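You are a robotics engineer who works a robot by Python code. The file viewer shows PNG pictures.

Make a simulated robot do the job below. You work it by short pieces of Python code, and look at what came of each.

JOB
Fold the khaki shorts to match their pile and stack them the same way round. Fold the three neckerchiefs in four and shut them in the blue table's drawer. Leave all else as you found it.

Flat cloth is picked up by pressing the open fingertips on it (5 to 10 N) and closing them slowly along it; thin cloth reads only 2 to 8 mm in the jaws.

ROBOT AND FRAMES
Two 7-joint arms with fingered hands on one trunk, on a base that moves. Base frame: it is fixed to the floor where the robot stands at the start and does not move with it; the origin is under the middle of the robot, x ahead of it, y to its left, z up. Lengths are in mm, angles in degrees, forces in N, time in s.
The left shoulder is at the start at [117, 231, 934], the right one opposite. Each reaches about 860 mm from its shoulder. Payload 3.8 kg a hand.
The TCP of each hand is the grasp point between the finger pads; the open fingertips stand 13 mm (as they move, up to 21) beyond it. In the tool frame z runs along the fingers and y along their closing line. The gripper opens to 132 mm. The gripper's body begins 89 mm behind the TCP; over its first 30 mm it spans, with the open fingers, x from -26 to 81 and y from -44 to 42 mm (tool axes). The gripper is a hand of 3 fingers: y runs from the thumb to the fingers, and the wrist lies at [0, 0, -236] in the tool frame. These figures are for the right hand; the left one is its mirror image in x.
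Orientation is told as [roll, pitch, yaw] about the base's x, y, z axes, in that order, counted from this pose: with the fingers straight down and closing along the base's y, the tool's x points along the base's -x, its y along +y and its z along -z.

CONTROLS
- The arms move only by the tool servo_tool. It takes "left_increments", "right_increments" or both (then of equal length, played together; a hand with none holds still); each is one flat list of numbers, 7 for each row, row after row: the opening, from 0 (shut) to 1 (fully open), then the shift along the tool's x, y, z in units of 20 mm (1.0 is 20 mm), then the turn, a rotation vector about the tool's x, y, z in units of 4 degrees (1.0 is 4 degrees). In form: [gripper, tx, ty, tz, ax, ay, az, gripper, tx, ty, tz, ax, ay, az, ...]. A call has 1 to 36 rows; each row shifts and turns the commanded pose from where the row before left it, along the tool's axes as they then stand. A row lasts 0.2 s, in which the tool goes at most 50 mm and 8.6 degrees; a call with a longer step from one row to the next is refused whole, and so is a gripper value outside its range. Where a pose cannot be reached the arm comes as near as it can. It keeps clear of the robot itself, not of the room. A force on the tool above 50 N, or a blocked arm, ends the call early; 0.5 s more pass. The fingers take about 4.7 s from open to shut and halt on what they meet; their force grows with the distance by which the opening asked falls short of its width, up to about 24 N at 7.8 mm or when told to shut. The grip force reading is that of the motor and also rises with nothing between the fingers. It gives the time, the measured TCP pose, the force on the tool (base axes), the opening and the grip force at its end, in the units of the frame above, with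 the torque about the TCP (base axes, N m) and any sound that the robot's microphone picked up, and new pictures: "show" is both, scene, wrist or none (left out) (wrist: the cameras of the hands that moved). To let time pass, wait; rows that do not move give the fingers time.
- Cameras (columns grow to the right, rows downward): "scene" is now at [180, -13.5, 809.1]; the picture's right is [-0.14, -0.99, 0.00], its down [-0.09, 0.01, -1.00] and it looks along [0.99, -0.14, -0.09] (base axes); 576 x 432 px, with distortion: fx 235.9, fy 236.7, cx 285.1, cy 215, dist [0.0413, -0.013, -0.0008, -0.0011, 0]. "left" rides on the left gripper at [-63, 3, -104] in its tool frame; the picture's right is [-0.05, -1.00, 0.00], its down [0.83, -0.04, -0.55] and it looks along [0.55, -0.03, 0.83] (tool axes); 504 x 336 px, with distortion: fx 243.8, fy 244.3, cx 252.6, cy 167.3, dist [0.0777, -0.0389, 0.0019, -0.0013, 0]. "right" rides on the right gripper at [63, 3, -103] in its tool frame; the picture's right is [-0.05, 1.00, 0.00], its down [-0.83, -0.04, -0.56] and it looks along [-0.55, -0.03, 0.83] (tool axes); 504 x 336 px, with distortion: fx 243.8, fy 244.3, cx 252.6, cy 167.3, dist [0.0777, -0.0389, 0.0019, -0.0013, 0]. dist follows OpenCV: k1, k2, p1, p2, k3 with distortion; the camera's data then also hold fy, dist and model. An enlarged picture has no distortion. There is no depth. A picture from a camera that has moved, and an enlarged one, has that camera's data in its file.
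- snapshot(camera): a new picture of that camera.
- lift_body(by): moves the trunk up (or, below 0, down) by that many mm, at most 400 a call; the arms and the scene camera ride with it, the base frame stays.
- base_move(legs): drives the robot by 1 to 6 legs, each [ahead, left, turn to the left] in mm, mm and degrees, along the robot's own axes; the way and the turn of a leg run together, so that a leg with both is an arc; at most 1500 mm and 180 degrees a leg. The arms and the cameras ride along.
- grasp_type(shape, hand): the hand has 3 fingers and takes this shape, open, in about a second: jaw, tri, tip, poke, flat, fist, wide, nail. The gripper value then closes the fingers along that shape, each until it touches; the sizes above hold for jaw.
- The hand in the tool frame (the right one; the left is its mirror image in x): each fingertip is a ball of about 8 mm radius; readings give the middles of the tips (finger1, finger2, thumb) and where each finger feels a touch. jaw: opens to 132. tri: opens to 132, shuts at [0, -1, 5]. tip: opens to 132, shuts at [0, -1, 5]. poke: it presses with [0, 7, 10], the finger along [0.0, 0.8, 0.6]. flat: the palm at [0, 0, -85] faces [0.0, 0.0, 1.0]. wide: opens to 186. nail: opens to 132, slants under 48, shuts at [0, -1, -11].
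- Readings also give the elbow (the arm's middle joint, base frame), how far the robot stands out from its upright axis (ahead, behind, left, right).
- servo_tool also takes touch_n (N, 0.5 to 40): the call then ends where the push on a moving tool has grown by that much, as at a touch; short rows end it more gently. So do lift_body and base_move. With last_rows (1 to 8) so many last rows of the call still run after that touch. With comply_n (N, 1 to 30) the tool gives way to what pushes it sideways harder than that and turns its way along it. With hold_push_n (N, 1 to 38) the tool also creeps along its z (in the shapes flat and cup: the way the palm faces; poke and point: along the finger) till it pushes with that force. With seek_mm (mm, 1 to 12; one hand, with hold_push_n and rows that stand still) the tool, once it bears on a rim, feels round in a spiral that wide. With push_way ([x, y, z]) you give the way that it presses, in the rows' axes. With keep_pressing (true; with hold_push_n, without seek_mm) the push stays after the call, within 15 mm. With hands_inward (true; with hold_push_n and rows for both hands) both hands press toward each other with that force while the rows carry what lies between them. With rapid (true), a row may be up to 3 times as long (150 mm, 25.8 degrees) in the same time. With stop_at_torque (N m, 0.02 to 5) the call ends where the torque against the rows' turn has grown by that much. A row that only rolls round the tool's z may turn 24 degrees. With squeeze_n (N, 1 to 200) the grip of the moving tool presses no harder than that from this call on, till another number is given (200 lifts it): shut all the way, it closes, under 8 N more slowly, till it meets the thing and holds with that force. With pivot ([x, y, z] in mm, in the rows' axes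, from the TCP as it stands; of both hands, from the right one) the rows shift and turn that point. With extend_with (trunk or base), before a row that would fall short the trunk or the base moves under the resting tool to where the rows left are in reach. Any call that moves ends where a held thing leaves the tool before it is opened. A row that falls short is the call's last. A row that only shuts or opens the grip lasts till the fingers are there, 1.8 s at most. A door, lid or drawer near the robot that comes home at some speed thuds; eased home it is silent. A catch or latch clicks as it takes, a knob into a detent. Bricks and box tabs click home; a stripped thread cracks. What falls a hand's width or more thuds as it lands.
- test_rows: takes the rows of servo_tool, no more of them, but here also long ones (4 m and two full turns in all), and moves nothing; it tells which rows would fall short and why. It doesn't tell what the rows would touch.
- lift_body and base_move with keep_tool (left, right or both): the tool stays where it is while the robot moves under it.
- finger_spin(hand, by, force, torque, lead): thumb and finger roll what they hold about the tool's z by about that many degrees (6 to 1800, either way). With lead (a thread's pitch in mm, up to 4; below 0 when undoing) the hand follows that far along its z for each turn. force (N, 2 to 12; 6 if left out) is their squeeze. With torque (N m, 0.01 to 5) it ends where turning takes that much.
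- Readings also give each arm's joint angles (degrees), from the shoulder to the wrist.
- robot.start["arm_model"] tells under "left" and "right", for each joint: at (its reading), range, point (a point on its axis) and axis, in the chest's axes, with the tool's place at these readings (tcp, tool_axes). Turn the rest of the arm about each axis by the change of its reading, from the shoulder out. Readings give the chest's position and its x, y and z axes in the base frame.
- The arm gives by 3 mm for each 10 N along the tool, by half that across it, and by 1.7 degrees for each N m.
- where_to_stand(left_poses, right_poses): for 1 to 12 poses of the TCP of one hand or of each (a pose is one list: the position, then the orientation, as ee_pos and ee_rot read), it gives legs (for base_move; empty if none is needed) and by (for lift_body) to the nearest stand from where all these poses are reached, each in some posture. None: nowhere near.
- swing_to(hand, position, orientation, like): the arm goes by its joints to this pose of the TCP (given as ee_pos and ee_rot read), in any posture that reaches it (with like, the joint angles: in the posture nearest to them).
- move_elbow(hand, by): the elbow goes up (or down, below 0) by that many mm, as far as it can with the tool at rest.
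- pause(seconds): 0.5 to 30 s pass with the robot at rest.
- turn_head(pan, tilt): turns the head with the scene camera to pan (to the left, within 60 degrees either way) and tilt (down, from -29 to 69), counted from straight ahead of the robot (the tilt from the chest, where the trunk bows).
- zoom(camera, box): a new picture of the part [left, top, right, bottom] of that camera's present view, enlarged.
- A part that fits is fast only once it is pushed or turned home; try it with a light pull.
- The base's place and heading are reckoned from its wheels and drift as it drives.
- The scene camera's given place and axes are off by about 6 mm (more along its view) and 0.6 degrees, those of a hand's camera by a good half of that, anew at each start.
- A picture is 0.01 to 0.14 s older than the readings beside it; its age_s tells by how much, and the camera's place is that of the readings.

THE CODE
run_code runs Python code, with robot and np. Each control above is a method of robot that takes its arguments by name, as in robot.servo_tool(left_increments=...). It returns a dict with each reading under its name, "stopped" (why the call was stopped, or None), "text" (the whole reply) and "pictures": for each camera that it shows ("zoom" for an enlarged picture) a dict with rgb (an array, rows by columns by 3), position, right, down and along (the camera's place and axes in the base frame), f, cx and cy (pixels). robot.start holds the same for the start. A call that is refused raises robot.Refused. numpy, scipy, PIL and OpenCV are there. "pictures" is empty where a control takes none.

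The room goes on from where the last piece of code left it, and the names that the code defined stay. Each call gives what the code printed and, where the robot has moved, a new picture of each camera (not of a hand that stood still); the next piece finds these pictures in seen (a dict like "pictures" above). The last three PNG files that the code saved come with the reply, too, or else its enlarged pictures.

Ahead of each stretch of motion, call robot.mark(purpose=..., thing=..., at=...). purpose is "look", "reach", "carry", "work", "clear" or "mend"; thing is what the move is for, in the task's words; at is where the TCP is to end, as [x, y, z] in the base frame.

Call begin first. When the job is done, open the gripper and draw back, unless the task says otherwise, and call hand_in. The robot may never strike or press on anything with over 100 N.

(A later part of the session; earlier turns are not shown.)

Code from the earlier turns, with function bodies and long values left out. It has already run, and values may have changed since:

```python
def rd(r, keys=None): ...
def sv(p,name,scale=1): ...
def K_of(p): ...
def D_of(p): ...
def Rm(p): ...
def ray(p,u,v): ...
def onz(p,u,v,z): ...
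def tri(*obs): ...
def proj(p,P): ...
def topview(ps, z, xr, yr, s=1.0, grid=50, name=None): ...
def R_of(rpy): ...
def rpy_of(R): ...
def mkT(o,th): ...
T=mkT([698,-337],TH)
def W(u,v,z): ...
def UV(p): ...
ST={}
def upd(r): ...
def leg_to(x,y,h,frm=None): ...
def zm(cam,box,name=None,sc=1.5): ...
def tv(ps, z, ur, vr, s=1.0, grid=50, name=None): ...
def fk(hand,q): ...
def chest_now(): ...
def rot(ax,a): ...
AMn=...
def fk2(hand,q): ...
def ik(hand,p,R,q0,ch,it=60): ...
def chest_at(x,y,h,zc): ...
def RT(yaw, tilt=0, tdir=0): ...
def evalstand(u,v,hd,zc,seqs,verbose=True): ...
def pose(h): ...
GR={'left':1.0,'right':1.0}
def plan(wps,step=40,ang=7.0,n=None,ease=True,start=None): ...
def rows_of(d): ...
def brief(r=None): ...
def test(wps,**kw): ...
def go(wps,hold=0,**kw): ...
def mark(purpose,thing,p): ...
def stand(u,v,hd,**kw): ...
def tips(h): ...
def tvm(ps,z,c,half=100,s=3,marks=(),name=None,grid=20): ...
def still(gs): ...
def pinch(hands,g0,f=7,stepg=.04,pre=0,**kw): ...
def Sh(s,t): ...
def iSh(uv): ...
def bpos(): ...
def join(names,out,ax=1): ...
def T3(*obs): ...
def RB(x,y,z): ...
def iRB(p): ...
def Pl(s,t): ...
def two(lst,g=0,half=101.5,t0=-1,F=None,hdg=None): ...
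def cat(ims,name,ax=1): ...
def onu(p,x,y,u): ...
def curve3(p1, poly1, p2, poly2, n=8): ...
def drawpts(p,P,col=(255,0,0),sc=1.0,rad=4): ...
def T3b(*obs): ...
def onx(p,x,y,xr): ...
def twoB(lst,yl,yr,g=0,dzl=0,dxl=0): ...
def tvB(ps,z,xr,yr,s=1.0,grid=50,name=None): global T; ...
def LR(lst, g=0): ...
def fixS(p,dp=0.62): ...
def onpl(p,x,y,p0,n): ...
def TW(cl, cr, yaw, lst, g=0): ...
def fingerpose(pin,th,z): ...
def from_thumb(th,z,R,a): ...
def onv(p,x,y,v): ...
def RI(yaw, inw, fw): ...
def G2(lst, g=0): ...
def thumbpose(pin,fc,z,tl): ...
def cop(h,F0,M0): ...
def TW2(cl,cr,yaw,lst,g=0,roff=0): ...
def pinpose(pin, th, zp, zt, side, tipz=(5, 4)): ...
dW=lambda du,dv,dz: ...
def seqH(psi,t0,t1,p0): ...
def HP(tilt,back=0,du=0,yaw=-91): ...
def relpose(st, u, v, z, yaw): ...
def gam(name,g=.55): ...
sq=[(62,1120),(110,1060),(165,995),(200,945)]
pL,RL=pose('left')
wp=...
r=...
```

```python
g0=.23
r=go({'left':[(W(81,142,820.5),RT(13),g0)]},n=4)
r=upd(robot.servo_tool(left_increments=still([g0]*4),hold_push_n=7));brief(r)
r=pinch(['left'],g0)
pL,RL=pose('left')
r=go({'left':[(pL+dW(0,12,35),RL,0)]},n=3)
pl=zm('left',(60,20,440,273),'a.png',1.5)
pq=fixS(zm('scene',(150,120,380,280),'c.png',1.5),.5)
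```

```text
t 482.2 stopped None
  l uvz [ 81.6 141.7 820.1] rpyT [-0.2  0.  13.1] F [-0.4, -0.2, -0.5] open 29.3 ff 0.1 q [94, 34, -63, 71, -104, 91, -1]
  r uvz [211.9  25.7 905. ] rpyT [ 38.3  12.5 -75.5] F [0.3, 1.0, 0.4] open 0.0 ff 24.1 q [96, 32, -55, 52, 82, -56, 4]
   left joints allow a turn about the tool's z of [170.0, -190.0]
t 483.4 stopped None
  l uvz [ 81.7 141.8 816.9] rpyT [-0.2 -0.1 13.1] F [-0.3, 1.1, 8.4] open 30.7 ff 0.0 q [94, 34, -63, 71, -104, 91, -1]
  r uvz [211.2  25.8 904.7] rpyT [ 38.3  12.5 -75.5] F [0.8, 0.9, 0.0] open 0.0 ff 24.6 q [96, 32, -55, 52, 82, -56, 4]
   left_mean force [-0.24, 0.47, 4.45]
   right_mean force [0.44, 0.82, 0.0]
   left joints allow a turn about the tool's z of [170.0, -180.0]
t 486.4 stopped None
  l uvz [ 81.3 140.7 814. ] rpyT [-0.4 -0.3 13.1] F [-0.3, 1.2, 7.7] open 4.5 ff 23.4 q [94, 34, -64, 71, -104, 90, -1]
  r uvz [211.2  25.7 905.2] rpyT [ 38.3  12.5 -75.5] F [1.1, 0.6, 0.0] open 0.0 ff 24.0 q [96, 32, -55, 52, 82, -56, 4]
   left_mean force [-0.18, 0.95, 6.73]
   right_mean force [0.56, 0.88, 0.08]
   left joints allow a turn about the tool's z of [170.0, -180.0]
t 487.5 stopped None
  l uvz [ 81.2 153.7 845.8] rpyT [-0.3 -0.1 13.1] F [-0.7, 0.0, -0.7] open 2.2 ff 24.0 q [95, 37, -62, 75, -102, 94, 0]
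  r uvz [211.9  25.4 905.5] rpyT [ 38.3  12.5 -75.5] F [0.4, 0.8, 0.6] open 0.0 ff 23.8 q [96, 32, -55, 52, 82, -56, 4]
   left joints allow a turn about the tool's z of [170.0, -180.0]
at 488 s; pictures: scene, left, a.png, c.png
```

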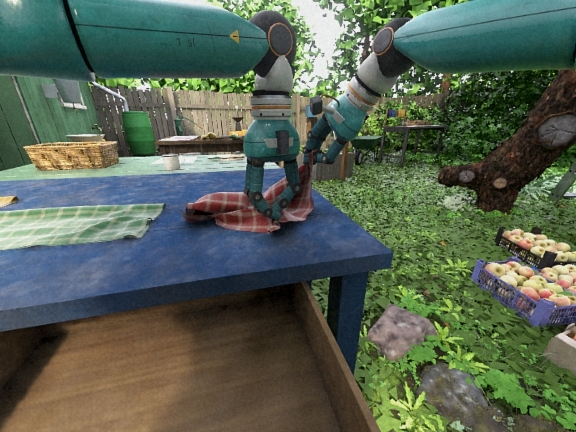

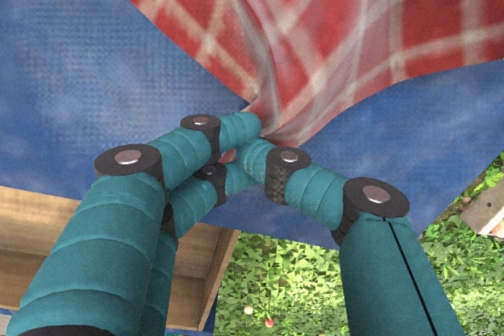

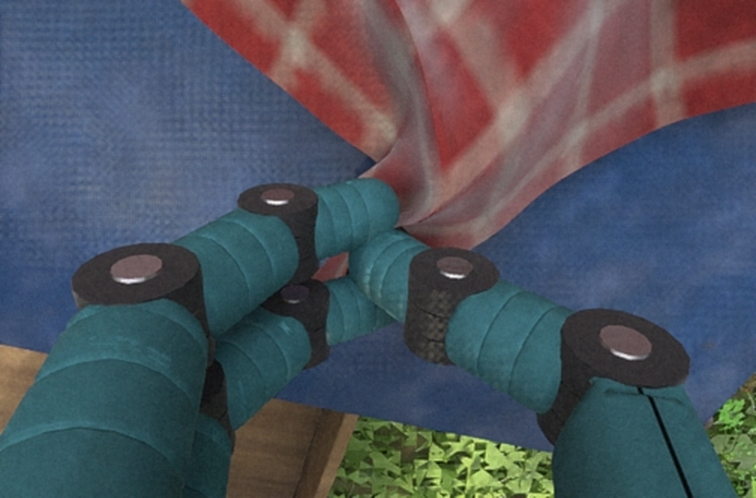

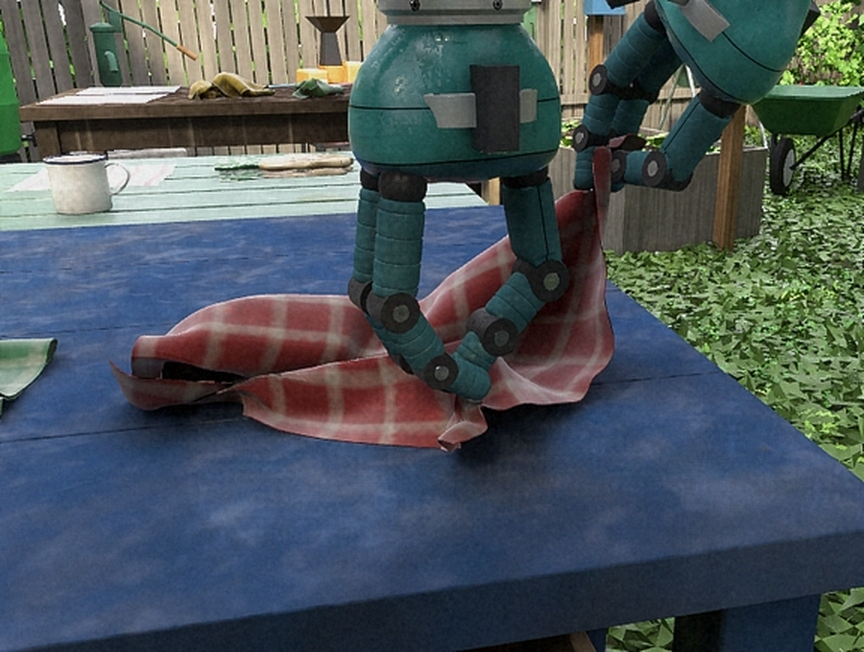

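```python
mark('work','red neckerchief',W(60,42,1160))
wp={'left':[(W(72,210,940),RT(-10,5,-20),0),(W(62,275,1060),RT(-35,10,-20),0),(W(60,305,1160),RT(-48,14,-25),0)],
    'right':[(W(170,28,980),RT(-83,38,25),0),(W(105,38,1080),RT(-86,36,20),0),(W(60,42,1160),RT(-88,35,18),0)]}
r=test(wp,ang=8)
if 'every row' in r['text']:
    d=plan(wp,ang=8);print([round(np.linalg.norm(a[0]-b[0])) for a,b in zip(d['left'],d['right'])])
    r=go(wp,ang=8,hold=3)
    pq=fixS(zm('scene',(90,0,430,290),'c.png',2),.5);gam('c.png',.7)
    pr=zm('right',(0,0,504,336),'b.png',1.5)
    pl=zm('left',(0,0,504,336),'a.png',1.5)
```

```text
10 rows: every row is in reach
left fingertips at the last pose, as now bent (base frame): [[845.0, -67.0, 1159.0], [831.0, -47.0, 1156.0], [834.0, -58.0, 1160.0]]
right fingertips at the last pose, as now bent (base frame): [[774.0, -301.0, 1158.0], [774.0, -325.0, 1155.0], [770.0, -314.0, 1162.0]]
[193, 195, 201, 207, 215, 224, 234, 243, 251, 259, 263]
t 491.5 stopped None
  l uvz [  60.4  304.7 1160. ] rpyT [  5.6 -12.7 -48.4] F [-0.4, 0.1, -0.7] open 2.2 ff 24.1 q [126, 72, -63, 98, -76, 106, -60]
  r uvz [  60.3   41.2 1159.7] rpyT [ 33.7   9.4 -85. ] F [0.8, 1.2, -0.4] open 0.0 ff 23.9 q [116, 52, -50, 89, 86, -87, 42]
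   left_mean force [-0.47, -0.11, -0.57]
   right_mean force [0.7, 0.85, -0.08]
   left joints allow a turn about the tool's z of [110.0, -230.0]
   right joints allow a turn about the tool's z of [130.0, -210.0]
at 494 s; pictures: scene, right, left, c.png, b.png, a.png
```

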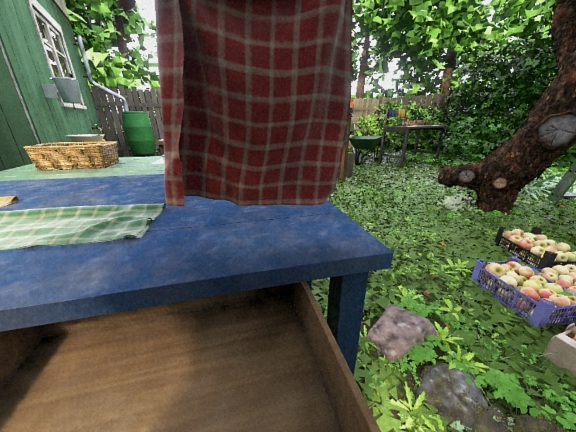

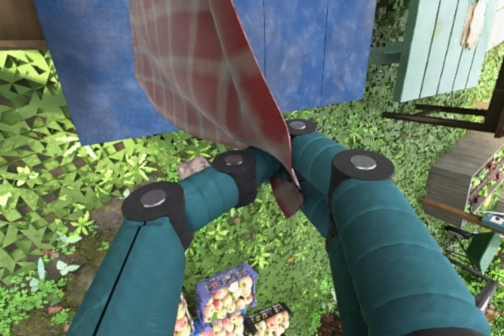

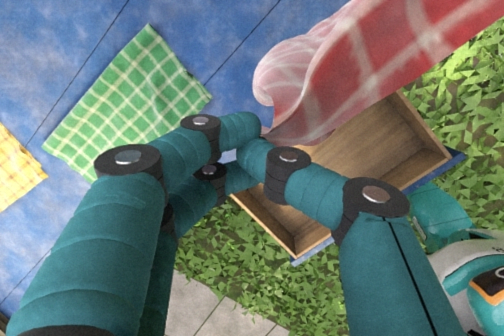

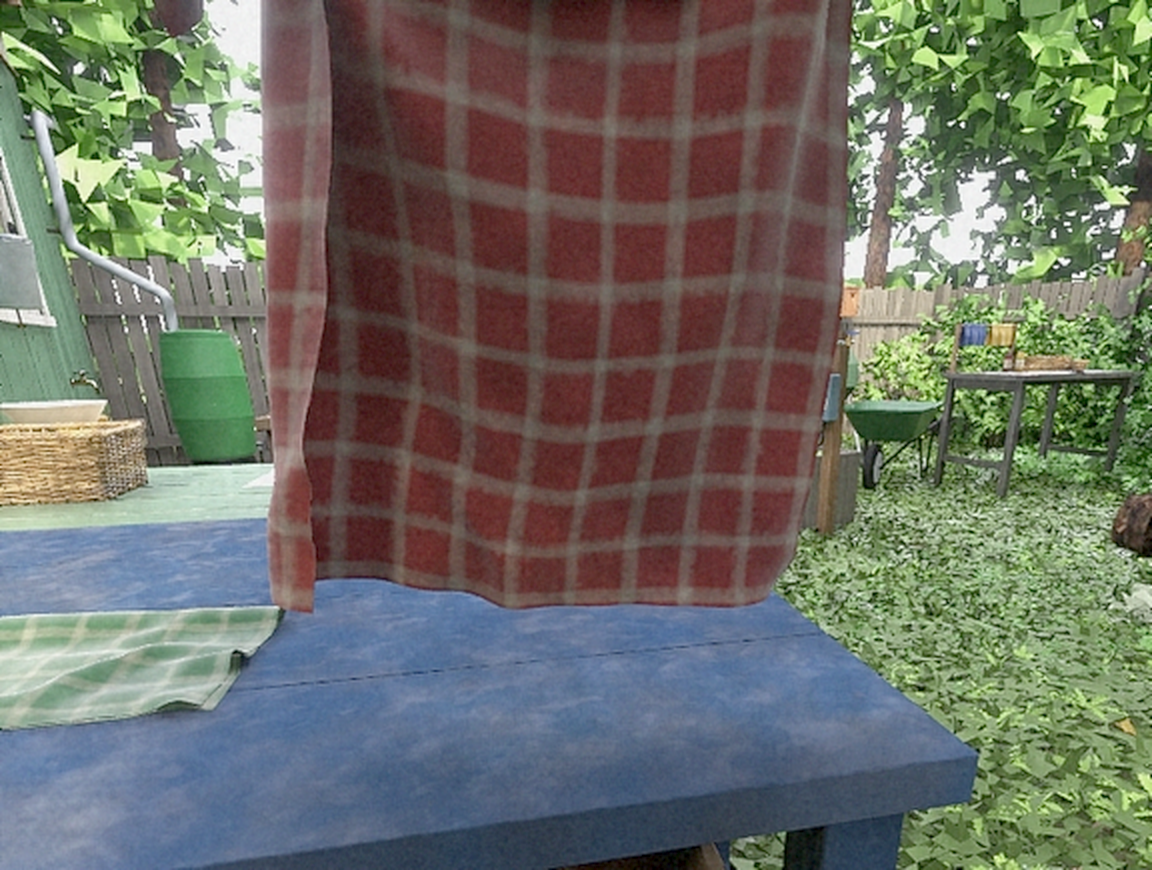

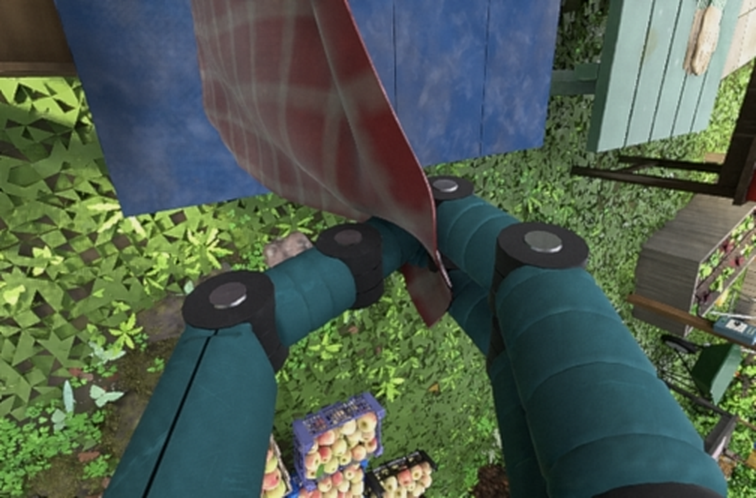

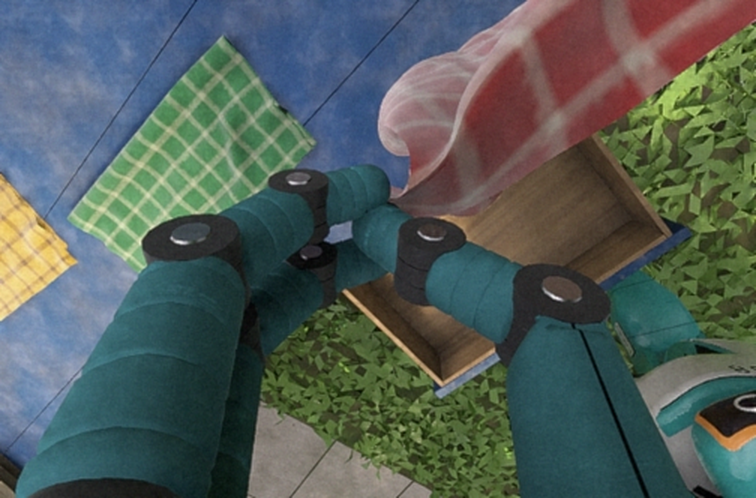

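```python
wp={'left':[(W(60,313,1148),RT(-88,10,-25),0)],'right':[(W(60,40,1148),RT(-88,35,18),0)]}
r=go(wp,n=6,hold=3)
pq=fixS(zm('scene',(90,0,430,290),'c.png',2),.5);gam('c.png',.7)
pl=zm('left',(0,0,504,336),'a.png',1.5)
```

```text
t 496.4 stopped stopped in row 8 (left hand): the held thing left the tool; the commanded pose is now the measured one
  l uvz [  60.2  312.9 1147.6] rpyT [  9.   -4.9 -88.5] F [-0.7, -0.2, -0.5] open 0.0 ff 24.2 q [124, 73, -64, 97, -74, 106, -102]
  r uvz [  60.2   40.1 1148.3] rpyT [ 34.    8.8 -85. ] F [0.9, 0.4, 0.1] open 0.0 ff 23.8 q [114, 53, -50, 91, 85, -86, 42]
   left_mean force [-0.52, -0.01, -0.4]
   right_mean force [0.78, 0.53, -0.19]
   left joints allow a turn about the tool's z of [70.0, -280.0]
   right joints allow a turn about the tool's z of [130.0, -210.0]
   stopped in row 8 (left hand) the held thing left the tool; the commanded pose is now the measured one
at 498 s; pictures: scene, right, left, c.png, a.png
```

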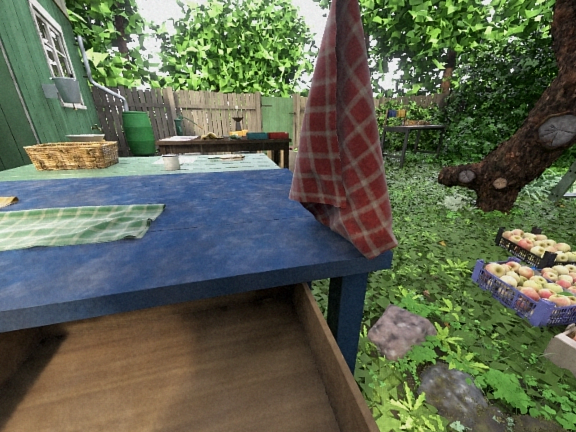

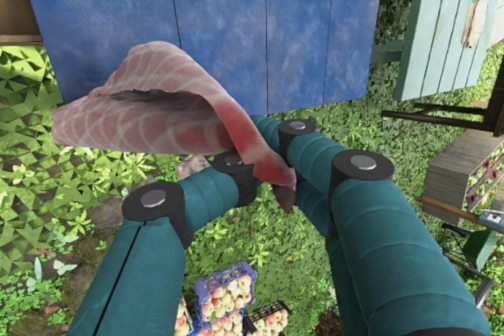

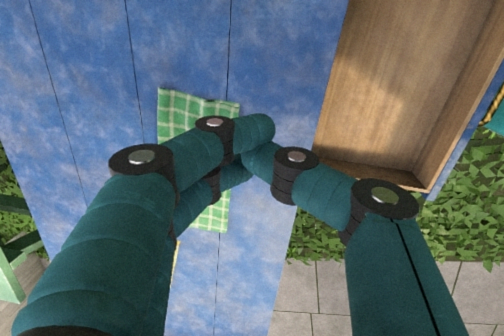

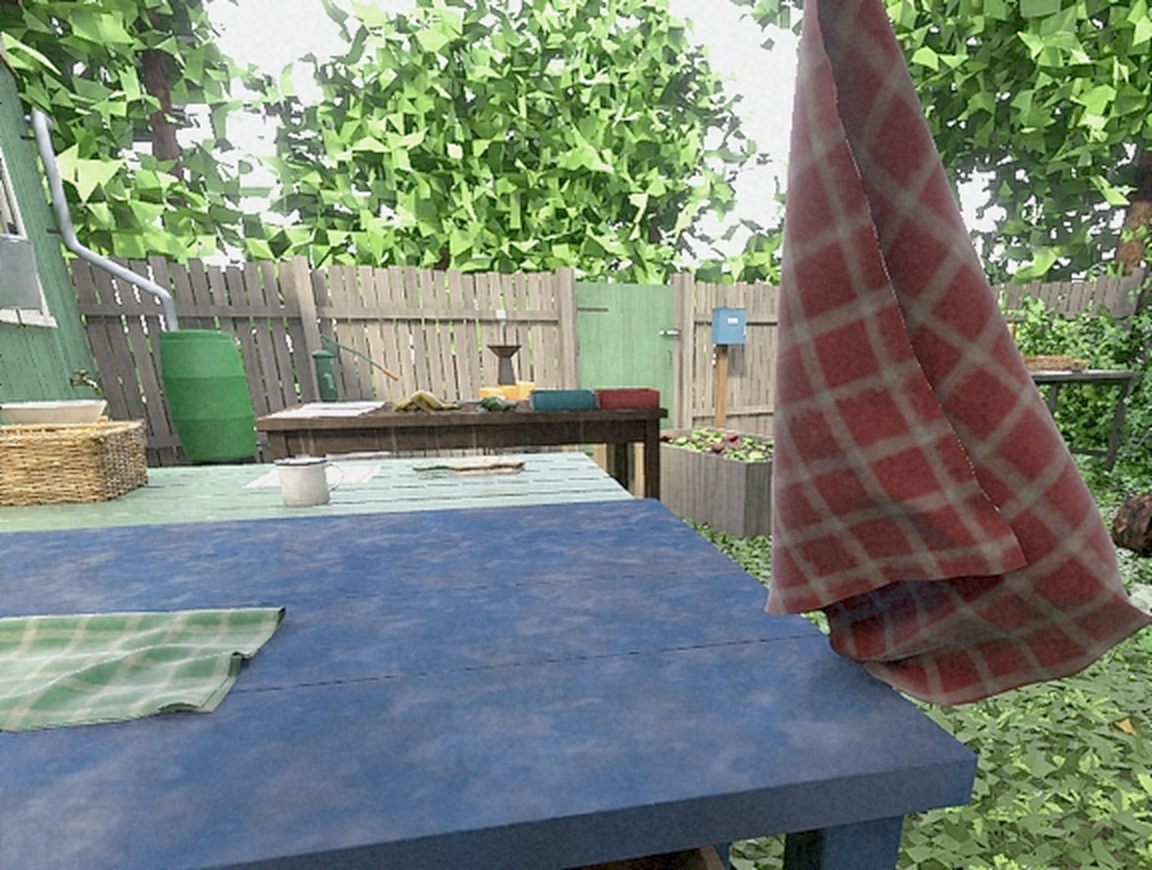

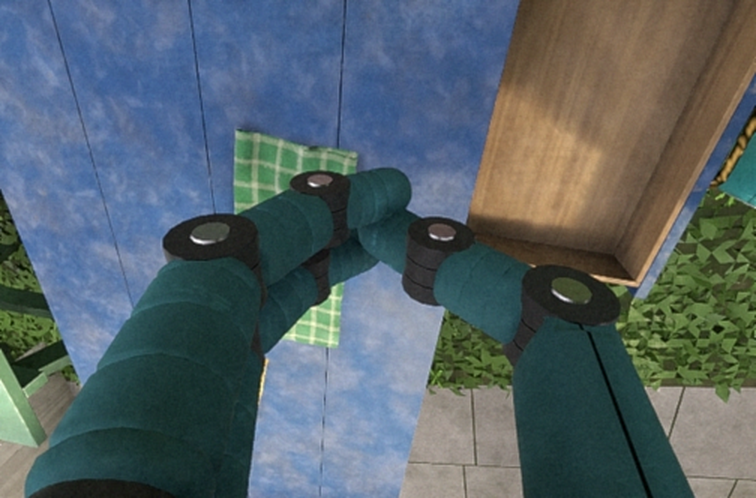

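```python
brief()
s0=robot.snapshot(camera='scene')['pictures']['scene'];sv(s0,'a.png',2);gam('a.png',.7)
l0=robot.snapshot(camera='left')['pictures']['left'];sv(l0,'b.png',2);gam('b.png',.7)
r0=robot.snapshot(camera='right')['pictures']['right'];sv(r0,'c.png',2);gam('c.png',.7)
```

```text
  l uvz [  60.2  312.9 1147.6] rpyT [  9.   -4.9 -88.5] F [-0.7, -0.2, -0.5] open 0.0 ff 24.2 q [124, 73, -64, 97, -74, 106, -102]
  r uvz [  60.2   40.1 1148.3] rpyT [ 34.    8.8 -85. ] F [0.9, 0.4, 0.1] open 0.0 ff 23.8 q [114, 53, -50, 91, 85, -86, 42]
at 501 s; pictures: a.png, b.png, c.png
```

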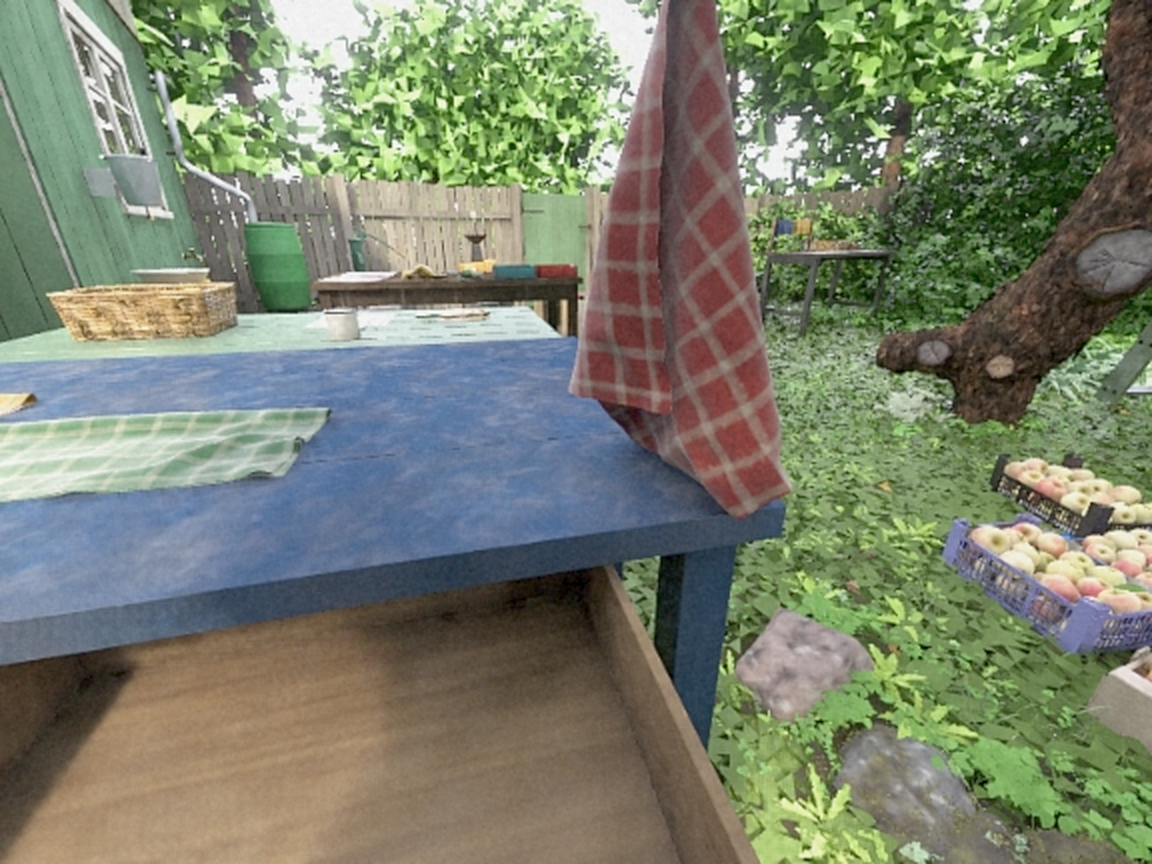

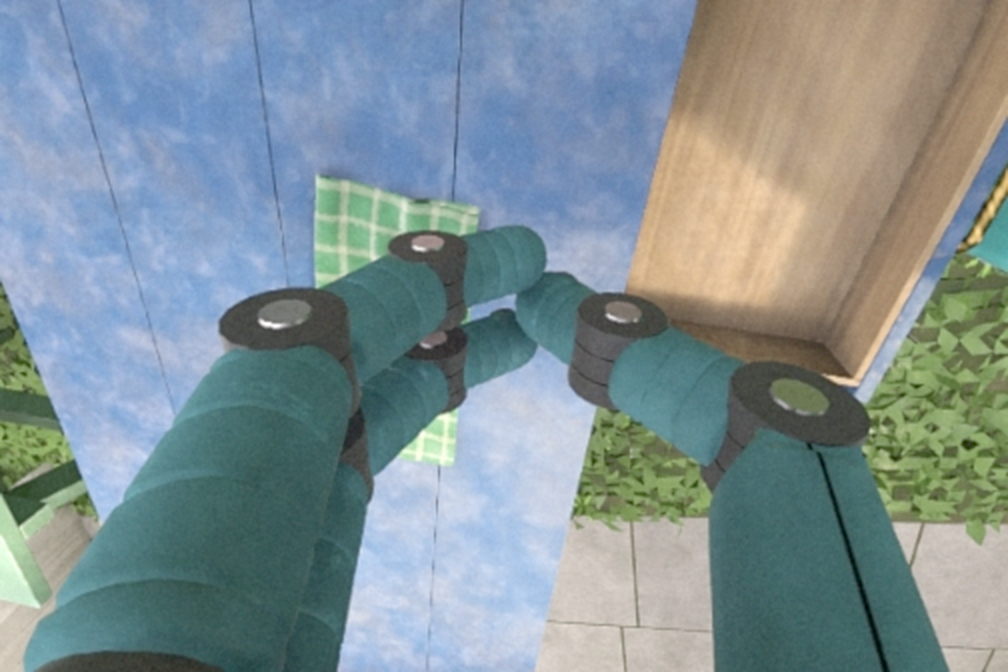

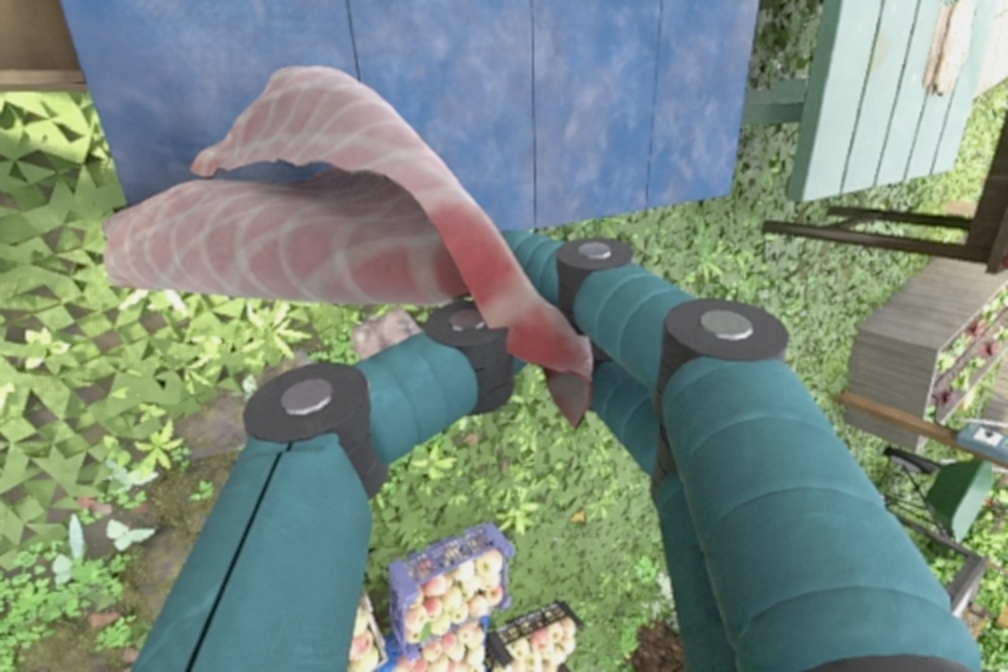

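```python
sA=zm('scene',[260,120,420,280],'a.png',1.6);gam('a.png',.65)
rA=zm('right',[30,10,300,190],'b.png',2);gam('b.png',.8)
print(sA['rgb'].shape,rA['rgb'].shape)
for p in (sA,rA): print(UV(p['position']))
```

```text
(435, 576, 3) (332, 504, 3)
[-292.1  223.7  988.4]
[6.0000e-01 8.4800e+01 1.2448e+03]
at 501 s; pictures: a.png, b.png
```

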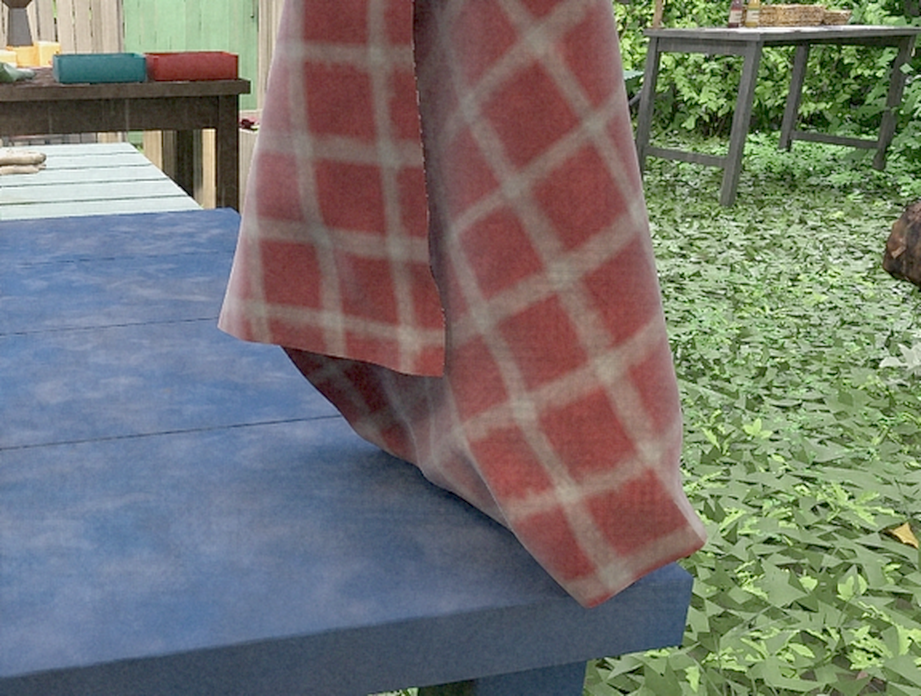

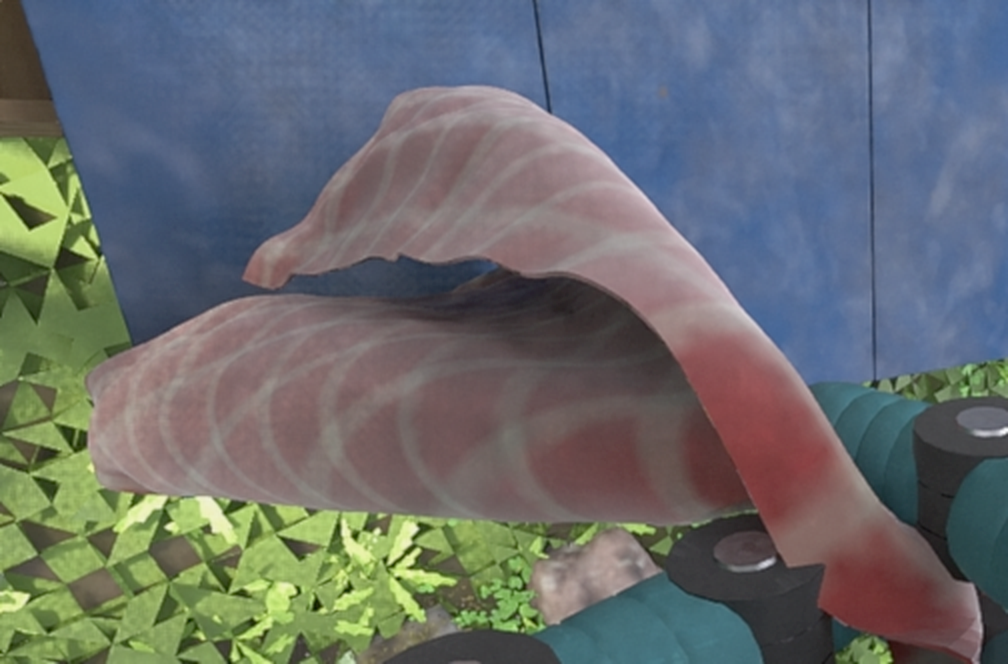

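```python
S=fixS(sA,.4)
print('D',T3((S,443/1.6,375/1.6),(rA,246/2,278/2)))
print('wing hem',T3((S,219/1.6,329/1.6),(rA,440/2,88/2)))
for x,y in [(430,260),(422,150),(415,50)]:
    o,d=ray(S,x/1.6,y/1.6)
    P=[o+d*t for t in np.linspace(250,450,9)]
    print([ (UV(p).round(0).tolist(),(proj(rA,[p])[0]*2).round(0).tolist()) for p in P[1:7]])
print('front bottom',T3((S,590/1.6,606/1.6),(rA,88/2,380/2)),T3((S,706/1.6,542/1.6),(rA,100/2,485/2)))
print(ST['left_fingertips'],ST['right_fingertips'])
```

```text
D (array([ 12.9,  64.1, 869.8]), [2.3, 2.3])
wing hem (array([ 89.3, 121.3, 868.4]), [0.4, 0.4])
[([-53.0, 103.0, 927.0], [-112.0, 158.0]), ([-31.0, 92.0, 922.0], [26.0, 202.0]), ([-9.0, 81.0, 916.0], [143.0, 240.0]), ([12.0, 70.0, 910.0], [244.0, 272.0]), ([34.0, 59.0, 905.0], [331.0, 300.0]), ([56.0, 48.0, 899.0], [408.0, 324.0])]
[([-47.0, 104.0, 954.0], [-109.0, 143.0]), ([-24.0, 94.0, 951.0], [42.0, 191.0]), ([-2.0, 83.0, 948.0], [170.0, 232.0]), ([20.0, 72.0, 945.0], [281.0, 267.0]), ([42.0, 61.0, 942.0], [377.0, 298.0]), ([65.0, 50.0, 938.0], [461.0, 325.0])]
[([-44.0, 106.0, 978.0], [-123.0, 121.0]), ([-21.0, 96.0, 977.0], [44.0, 174.0]), ([2.0, 85.0, 976.0], [185.0, 219.0]), ([24.0, 75.0, 975.0], [306.0, 258.0]), ([47.0, 64.0, 974.0], [412.0, 292.0]), ([69.0, 53.0, 973.0], [505.0, 321.0])]
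front bottom (array([-44.1,  32.8, 806.9]), [0.4, 0.4]) (array([-50.2,  -1.9, 828.5]), [0.6, 0.6])
[[-12.4, -2.4, -0.4], [12.3, 1.7, 2.0], [0.0, 2.3, -1.1]] [[12.0, 1.9, 6.3], [-12.3, 8.0, 7.8], [-0.1, 5.7, -0.7]]
at 501 s; pictures: none, as the robot has not moved
```

```python
for j in robot.start['arm_model']['left']['joints'] if 'joints' in robot.start['arm_model']['left'] else robot.start['arm_model']['left']: print(j)
def RH(az,pitch=0,roll=0,side='left'):
    # level hand, camera up; fingers along azimuth az (table frame), pitched down by pitch
    a=np.radians(az+T['th']);z=np.array([np.cos(a),np.sin(a),0.]);x=np.array([0,0,-1. if side=='left' else 1.]);y=np.cross(z,x)
    R=np.c_[x,y,z];l=np.cross([0,0,1.],z)
    return rot(l,np.radians(pitch))@R@rot([0,0,1],np.radians(roll))
b=bpos();print(b,ST['chest position'] if 'chest position' in ST else [k for k in ST])
```

```text
at
range
point
axis
slides
tcp
tool_axes
[-481.2  280.3  -20.4] [327.1, 45.6, 1118.3]
at 501 s; pictures: none, as the robot has not moved
```

```python
print(AMn['left']['rg'].T, AMn['right']['rg'].T)
ch=chest_at(*W(b[0],b[1],0)[:2],b[2]+T['th'],1118)
def sols(hand,p,R,ch=ch,n=40,seed=0):
    rs=np.random.RandomState(seed);rg=AMn[hand]['rg'];out=[]
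    for i in range(n):
        q0=np.array(ST[hand+'_joint angles'],float) if i==0 else rg[:,0]+rs.rand(7)*(rg[:,1]-rg[:,0])
        q,ep,er,pts=ik(hand,p,R,q0,ch)
        if ep<2 and er<1: out.append((i,q.round(0),UV(pts[3]).round(0),np.minimum(q-rg[:,0],rg[:,1]-q).min().round()))
    return out
for (p,az) in [((35,80,895),10),((35,80,895),0),((35,80,895),-20),((60,200,930),0),((60,200,930),-20),((60,200,930),-45)]:
    print(p,az)
    for s in sols('left',W(*p),RH(az,5),n=14)[:5]: print('   ',s)
for az in (10,0,-15):
    R=RH(az,8);test({'left':[(W(-30,200,1000),RH(-45,40),.3),(W(35,80,895)-70*R[:,2],R,.3),(W(35,80,895),R,.3)]})
```

```text
[[ -66.  -23. -147.    2. -164. -115. -172.]
 [ 170.  147.  147.  144.  164.  115.  172.]] [[ -66.  -23. -147.    2. -164. -115. -172.]
 [ 170.  147.  147.  144.  164.  115.  172.]]
(35, 80, 895) 10
    (0, array([ 121.,    1., -121.,   83., -131.,  112.,   57.]), array([-116.,  231., 1131.]), np.float64(3.0))
    (4, array([ 48., -15., -37.,  82., -80., -87., 159.]), array([-273.,  319.,  840.]), np.float64(8.0))
    (6, array([ 46., -17., -36.,  82., -82., -85., 159.]), array([-282.,  316.,  840.]), np.float64(6.0))
    (7, array([ 43., -21., -31.,  82., -88., -80., 159.]), array([-306.,  308.,  841.]), np.float64(2.0))
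    (9, array([ 46., -17., -36.,  82., -82., -85., 159.]), array([-281.,  316.,  840.]), np.float64(6.0))
(35, 80, 895) 0
    (0, array([ 119.,    7., -119.,   94., -145.,  113.,   54.]), array([ -88.,  259., 1128.]), np.float64(2.0))
    (4, array([ 34., -21., -30.,  93., -86., -64., 152.]), array([-339.,  330.,  826.]), np.float64(2.0))
    (6, array([ 44.,  -8., -41.,  93., -72., -81., 155.]), array([-265.,  357.,  822.]), np.float64(15.0))
    (7, array([ 34., -21., -30.,  93., -86., -64., 152.]), array([-339.,  330.,  826.]), np.float64(2.0))
    (9, array([ 39., -14., -36.,  93., -78., -74., 153.]), array([-299.,  346.,  821.]), np.float64(9.0))
(35, 80, 895) -20
    (0, array([ 122.,   15., -127.,  109., -162.,  105.,   59.]), array([ -66.,  288., 1158.]), np.float64(2.0))
    (1, array([ 123.,   14., -128.,  109., -160.,  104.,   60.]), array([ -69.,  284., 1162.]), np.float64(4.0))
    (2, array([ 62.,  23., -66., 110., -39., -90., 170.]), array([-108.,  448.,  885.]), np.float64(2.0))
    (4, array([ 21., -21., -25., 108., -62., -37., 125.]), array([-386.,  360.,  815.]), np.float64(2.0))
    (5, array([  83.,   28.,  -87.,  110.,  -23., -103., -170.]), array([-46., 418., 977.]), np.float64(2.0))
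(60, 200, 930) 0
    (0, array([ 129.,   20., -131.,  120., -141.,  112.,   71.]), array([ -61.,  308., 1205.]), np.float64(3.0))
    (2, array([  64.,   31.,  -65.,  120.,  -38., -113.,  169.]), array([-84., 482., 908.]), np.float64(2.0))
    (4, array([ 30.,  -4., -30., 119., -67., -69., 137.]), array([-308.,  418.,  795.]), np.float64(19.0))
    (6, array([ 33.,   2., -34., 119., -64., -76., 140.]), array([-274.,  437.,  797.]), np.float64(25.0))
    (7, array([ 21., -21., -21., 118., -73., -50., 129.]), array([-387.,  362.,  814.]), np.float64(2.0))
(60, 200, 930) -20
    (0, array([ 134.,   22., -145.,  130., -162.,  106.,   78.]), array([ -64.,  318., 1231.]), np.float64(2.0))
    (2, array([ 56.,  45., -61., 131., -33., -89., 170.]), array([-92., 570., 918.]), np.float64(2.0))
    (4, array([ 15., -21., -11., 129., -25., -38.,  88.]), array([-408.,  378.,  812.]), np.float64(2.0))
    (5, array([  79.,   51.,  -86.,  131.,  -25., -100., -170.]), array([ -31.,  542., 1014.]), np.float64(2.0))
    (7, array([ 15., -21., -11., 129., -25., -38.,  88.]), array([-408.,  378.,  812.]), np.float64(2.0))
(60, 200, 930) -45
    (0, array([  21.,   11.,   -6.,  131., -161.,   43.,  -95.]), array([-302.,  527.,  791.]), np.float64(3.0))
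    (1, array([  21.,   13.,   -7.,  131., -162.,   43.,  -93.]), array([-298.,  532.,  792.]), np.float64(2.0))
    (2, array([ 43.,  60., -46., 132., -25., -47., 170.]), array([-124.,  665.,  948.]), np.float64(2.0))
    (4, array([ 23., -21.,  13., 131.,  32., -59.,  45.]), array([-369.,  372.,  808.]), np.float64(2.0))
    (5, array([  63.,   69.,  -70.,  133.,  -32.,  -56., -170.]), array([ -77.,  655., 1023.]), np.float64(2.0))
21 rows: left hand would fall short: row 9, 10, 11, 12, 13, 14, 15, 16, 17, 18 (row 9: joint 4 at its end (1 is at the shoulder); short by 17.0 mm and 6.0 degrees; another posture of the arm reaches the last pose; with extend_with the robot looks for a place from which the rows are in reach)
left fingertips at the last pose, as now bent (base frame): [[757.0, -269.0, 906.0], [754.0, -268.0, 882.0], [752.0, -279.0, 894.0]]
20 rows: left hand would fall short: row 9, 10, 11, 12, 13, 14, 15, 16, 17, 18 (row 9: joint 4 at its end (1 is at the shoulder); short by 15.0 mm and 5.0 degrees; another posture of the arm reaches the last pose; with extend_with the robot looks for a place from which the rows are in reach)
left fingertips at the last pose, as now bent (base frame): [[757.0, -270.0, 906.0], [753.0, -269.0, 883.0], [750.0, -279.0, 895.0]]
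18 rows: left hand would fall short: row 9, 10, 11, 12, 13, 14, 15, 16 (row 9: joint 4 at its end (1 is at the shoulder); short by 19.0 mm and 6.0 degrees; another posture of the arm reaches the last pose; with extend_with the robot looks for a place from which the rows are in reach)
left fingertips at the last pose, as now bent (base frame): [[757.0, -271.0, 906.0], [754.0, -269.0, 882.0], [748.0, -279.0, 894.0]]
at 501 s; pictures: scene
```

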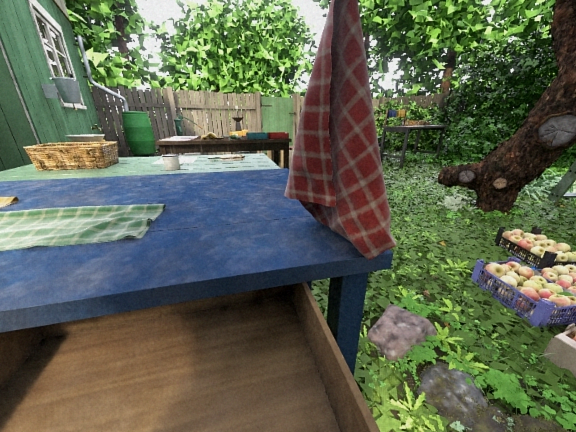

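```python
def chain(hand,wps,ch=ch,**kw):
    d=plan({hand:wps},**kw)[hand];q=np.array(ST[hand+'_joint angles'],float)
    for p,R,g in d[1:]:
        q,ep,er,pts=ik(hand,p,R,q,ch);print(UV(p).round(0),'err %.1f %.1f'%(ep,er),q.round(0),'elb',UV(pts[3]).round(0),'wr',UV(p-236*R[:,2]).round(0))
for pit in (15,25):
  for az in (0,-10):
    R=RH(az,pit);g=W(34,80,895)
    wps=[(W(25,180,1020),RH(az-5,55),.3),(g-65*R[:,2]+dW(0,8,12),R,.3),(g,R,.3)]
    print(pit,az);test({'left':wps})
chain('left',wps)
```

```text
15 0
21 rows: every row is in reach
left fingertips at the last pose, as now bent (base frame): [[757.0, -270.0, 905.0], [751.0, -268.0, 882.0], [750.0, -279.0, 894.0]]
15 -10
20 rows: every row is in reach
left fingertips at the last pose, as now bent (base frame): [[757.0, -271.0, 906.0], [751.0, -268.0, 883.0], [747.0, -279.0, 895.0]]
25 0
20 rows: every row is in reach
left fingertips at the last pose, as now bent (base frame): [[759.0, -270.0, 904.0], [749.0, -268.0, 883.0], [750.0, -279.0, 894.0]]
25 -10
19 rows: every row is in reach
left fingertips at the last pose, as now bent (base frame): [[758.0, -271.0, 904.0], [749.0, -267.0, 883.0], [747.0, -278.0, 894.0]]
[  61.  309. 1145.] err 0.1 0.1 [124.  74. -63.  99. -74. 105. -98.] elb [ -55.  593. 1253.] wr [  20.  331. 1376.]
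[  62.  301. 1138.] err 0.0 0.0 [123.  75. -64. 101. -75. 102. -91.] elb [ -55.  596. 1251.] wr [  14.  329. 1367.]
[  61.  292. 1130.] err 0.0 0.0 [123.  75. -64. 104. -77.  99. -83.] elb [ -55.  598. 1249.] wr [   6.  326. 1356.]
[  60.  282. 1120.] err 0.0 0.0 [122.  75. -65. 107. -79.  96. -74.] elb [ -54.  598. 1246.] wr [  -4.  320. 1344.]
[  57.  271. 1110.] err 0.0 0.0 [122.  74. -65. 110. -81.  93. -65.] elb [ -52.  596. 1244.] wr [ -15.  312. 1331.]
[  54.  260. 1099.] err 0.0 0.0 [121.  74. -66. 112. -85.  91. -56.] elb [ -50.  592. 1242.] wr [ -26.  303. 1317.]
[  50.  247. 1087.] err 0.0 0.0 [121.  72. -67. 115. -88.  89. -45.] elb [ -46.  585. 1240.] wr [ -39.  292. 1301.]
[  46.  235. 1075.] err 0.0 0.0 [120.  70. -69. 118. -92.  88. -35.] elb [ -41.  575. 1237.] wr [ -52.  280. 1285.]
[  41.  222. 1062.] err 0.0 0.0 [120.  68. -70. 120. -96.  88. -24.] elb [ -36.  562. 1234.] wr [ -66.  266. 1268.]
[  36.  208. 1048.] err 0.0 0.0 [ 120.   65.  -72.  121. -100.   89.  -14.] elb [ -30.  544. 1230.] wr [ -79.  250. 1250.]
[  30.  194. 1034.] err 0.0 0.0 [ 120.   61.  -73.  122. -104.   90.   -3.] elb [ -24.  524. 1225.] wr [ -93.  233. 1232.]
[  25.  180. 1020.] err 0.0 0.0 [ 119.   57.  -75.  122. -108.   92.    7.] elb [ -19.  501. 1219.] wr [-106.  215. 1213.]
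[  15.  164. 1004.] err 0.1 0.0 [ 119.   51.  -79.  125. -117.   95.   16.] elb [ -16.  473. 1211.] wr [-137.  201. 1180.]
[ -0. 145. 986.] err 0.1 0.0 [ 119.   44.  -83.  127. -126.  100.   25.] elb [ -16.  432. 1200.] wr [-172.  183. 1143.]
[-15. 126. 966.] err 0.1 0.0 [ 118.   36.  -88.  126. -133.  106.   33.] elb [ -22.  388. 1183.] wr [-204.  164. 1103.]
[-24. 108. 946.] err 0.1 0.0 [ 117.   28.  -94.  123. -140.  111.   39.] elb [ -33.  348. 1163.] wr [-227.  146. 1060.]
[-19.  93. 926.] err 0.0 0.0 [ 116.   23.  -98.  117. -145.  112.   40.] elb [ -41.  328. 1146.] wr [-230.  130. 1026.]
[ 13.  84. 906.] err 0.0 0.0 [ 114.   24. -101.  112. -148.  105.   39.] elb [ -37.  336. 1137.] wr [-198.  121. 1005.]
[ 34.  80. 895.] err 0.0 0.0 [ 113.   25. -102.  109. -150.  101.   37.] elb [ -34.  341. 1133.] wr [-177.  117.  995.]
at 501 s; pictures: scene
```

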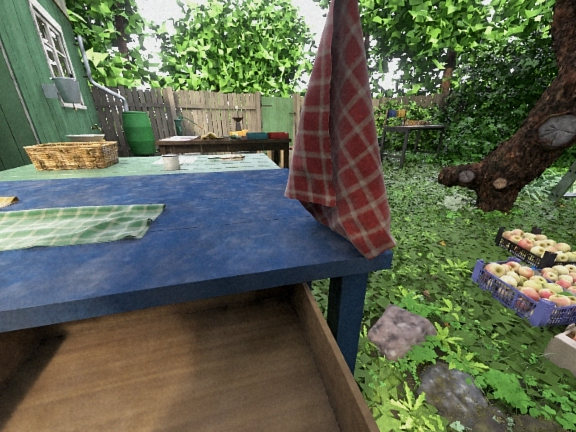

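```python
R=RH(0,15);g=W(34,80,895)
mark('mend','red neckerchief',g)
r=go({'left':[(W(20,185,1020),RH(-5,52),.3),(g-70*R[:,2]+dW(0,8,10),R,.3)]})
l0=robot.snapshot(camera='left')['pictures']['left'];sv(l0,'a.png',2);gam('a.png',.7)
rA=zm('right',[0,0,330,220],'b.png',2);gam('b.png',.8)
print([UV(t) for t in tips('left')])
```

```text
t 505.3 stopped None
  l uvz [-33.5  88.1 923.4] rpyT [ -0.4 -75.    0.5] F [-0.6, 0.0, -0.3] open 38.9 ff 0.1 q [135, 4, -117, 105, -122, 106, 64]
  r uvz [  60.5   40.4 1148.3] rpyT [ 34.    8.8 -85. ] F [1.0, 0.4, -0.1] open 0.0 ff 24.0 q [114, 53, -50, 91, 85, -86, 42]
   left joints allow a turn about the tool's z of [240.0, -110.0]
[array([-25.1, 115.8, 933.7]), array([-31.7, 114.9, 910.3]), array([-29.3,  58.7, 922.4])]
at 506 s; pictures: scene, left, a.png, b.png
```

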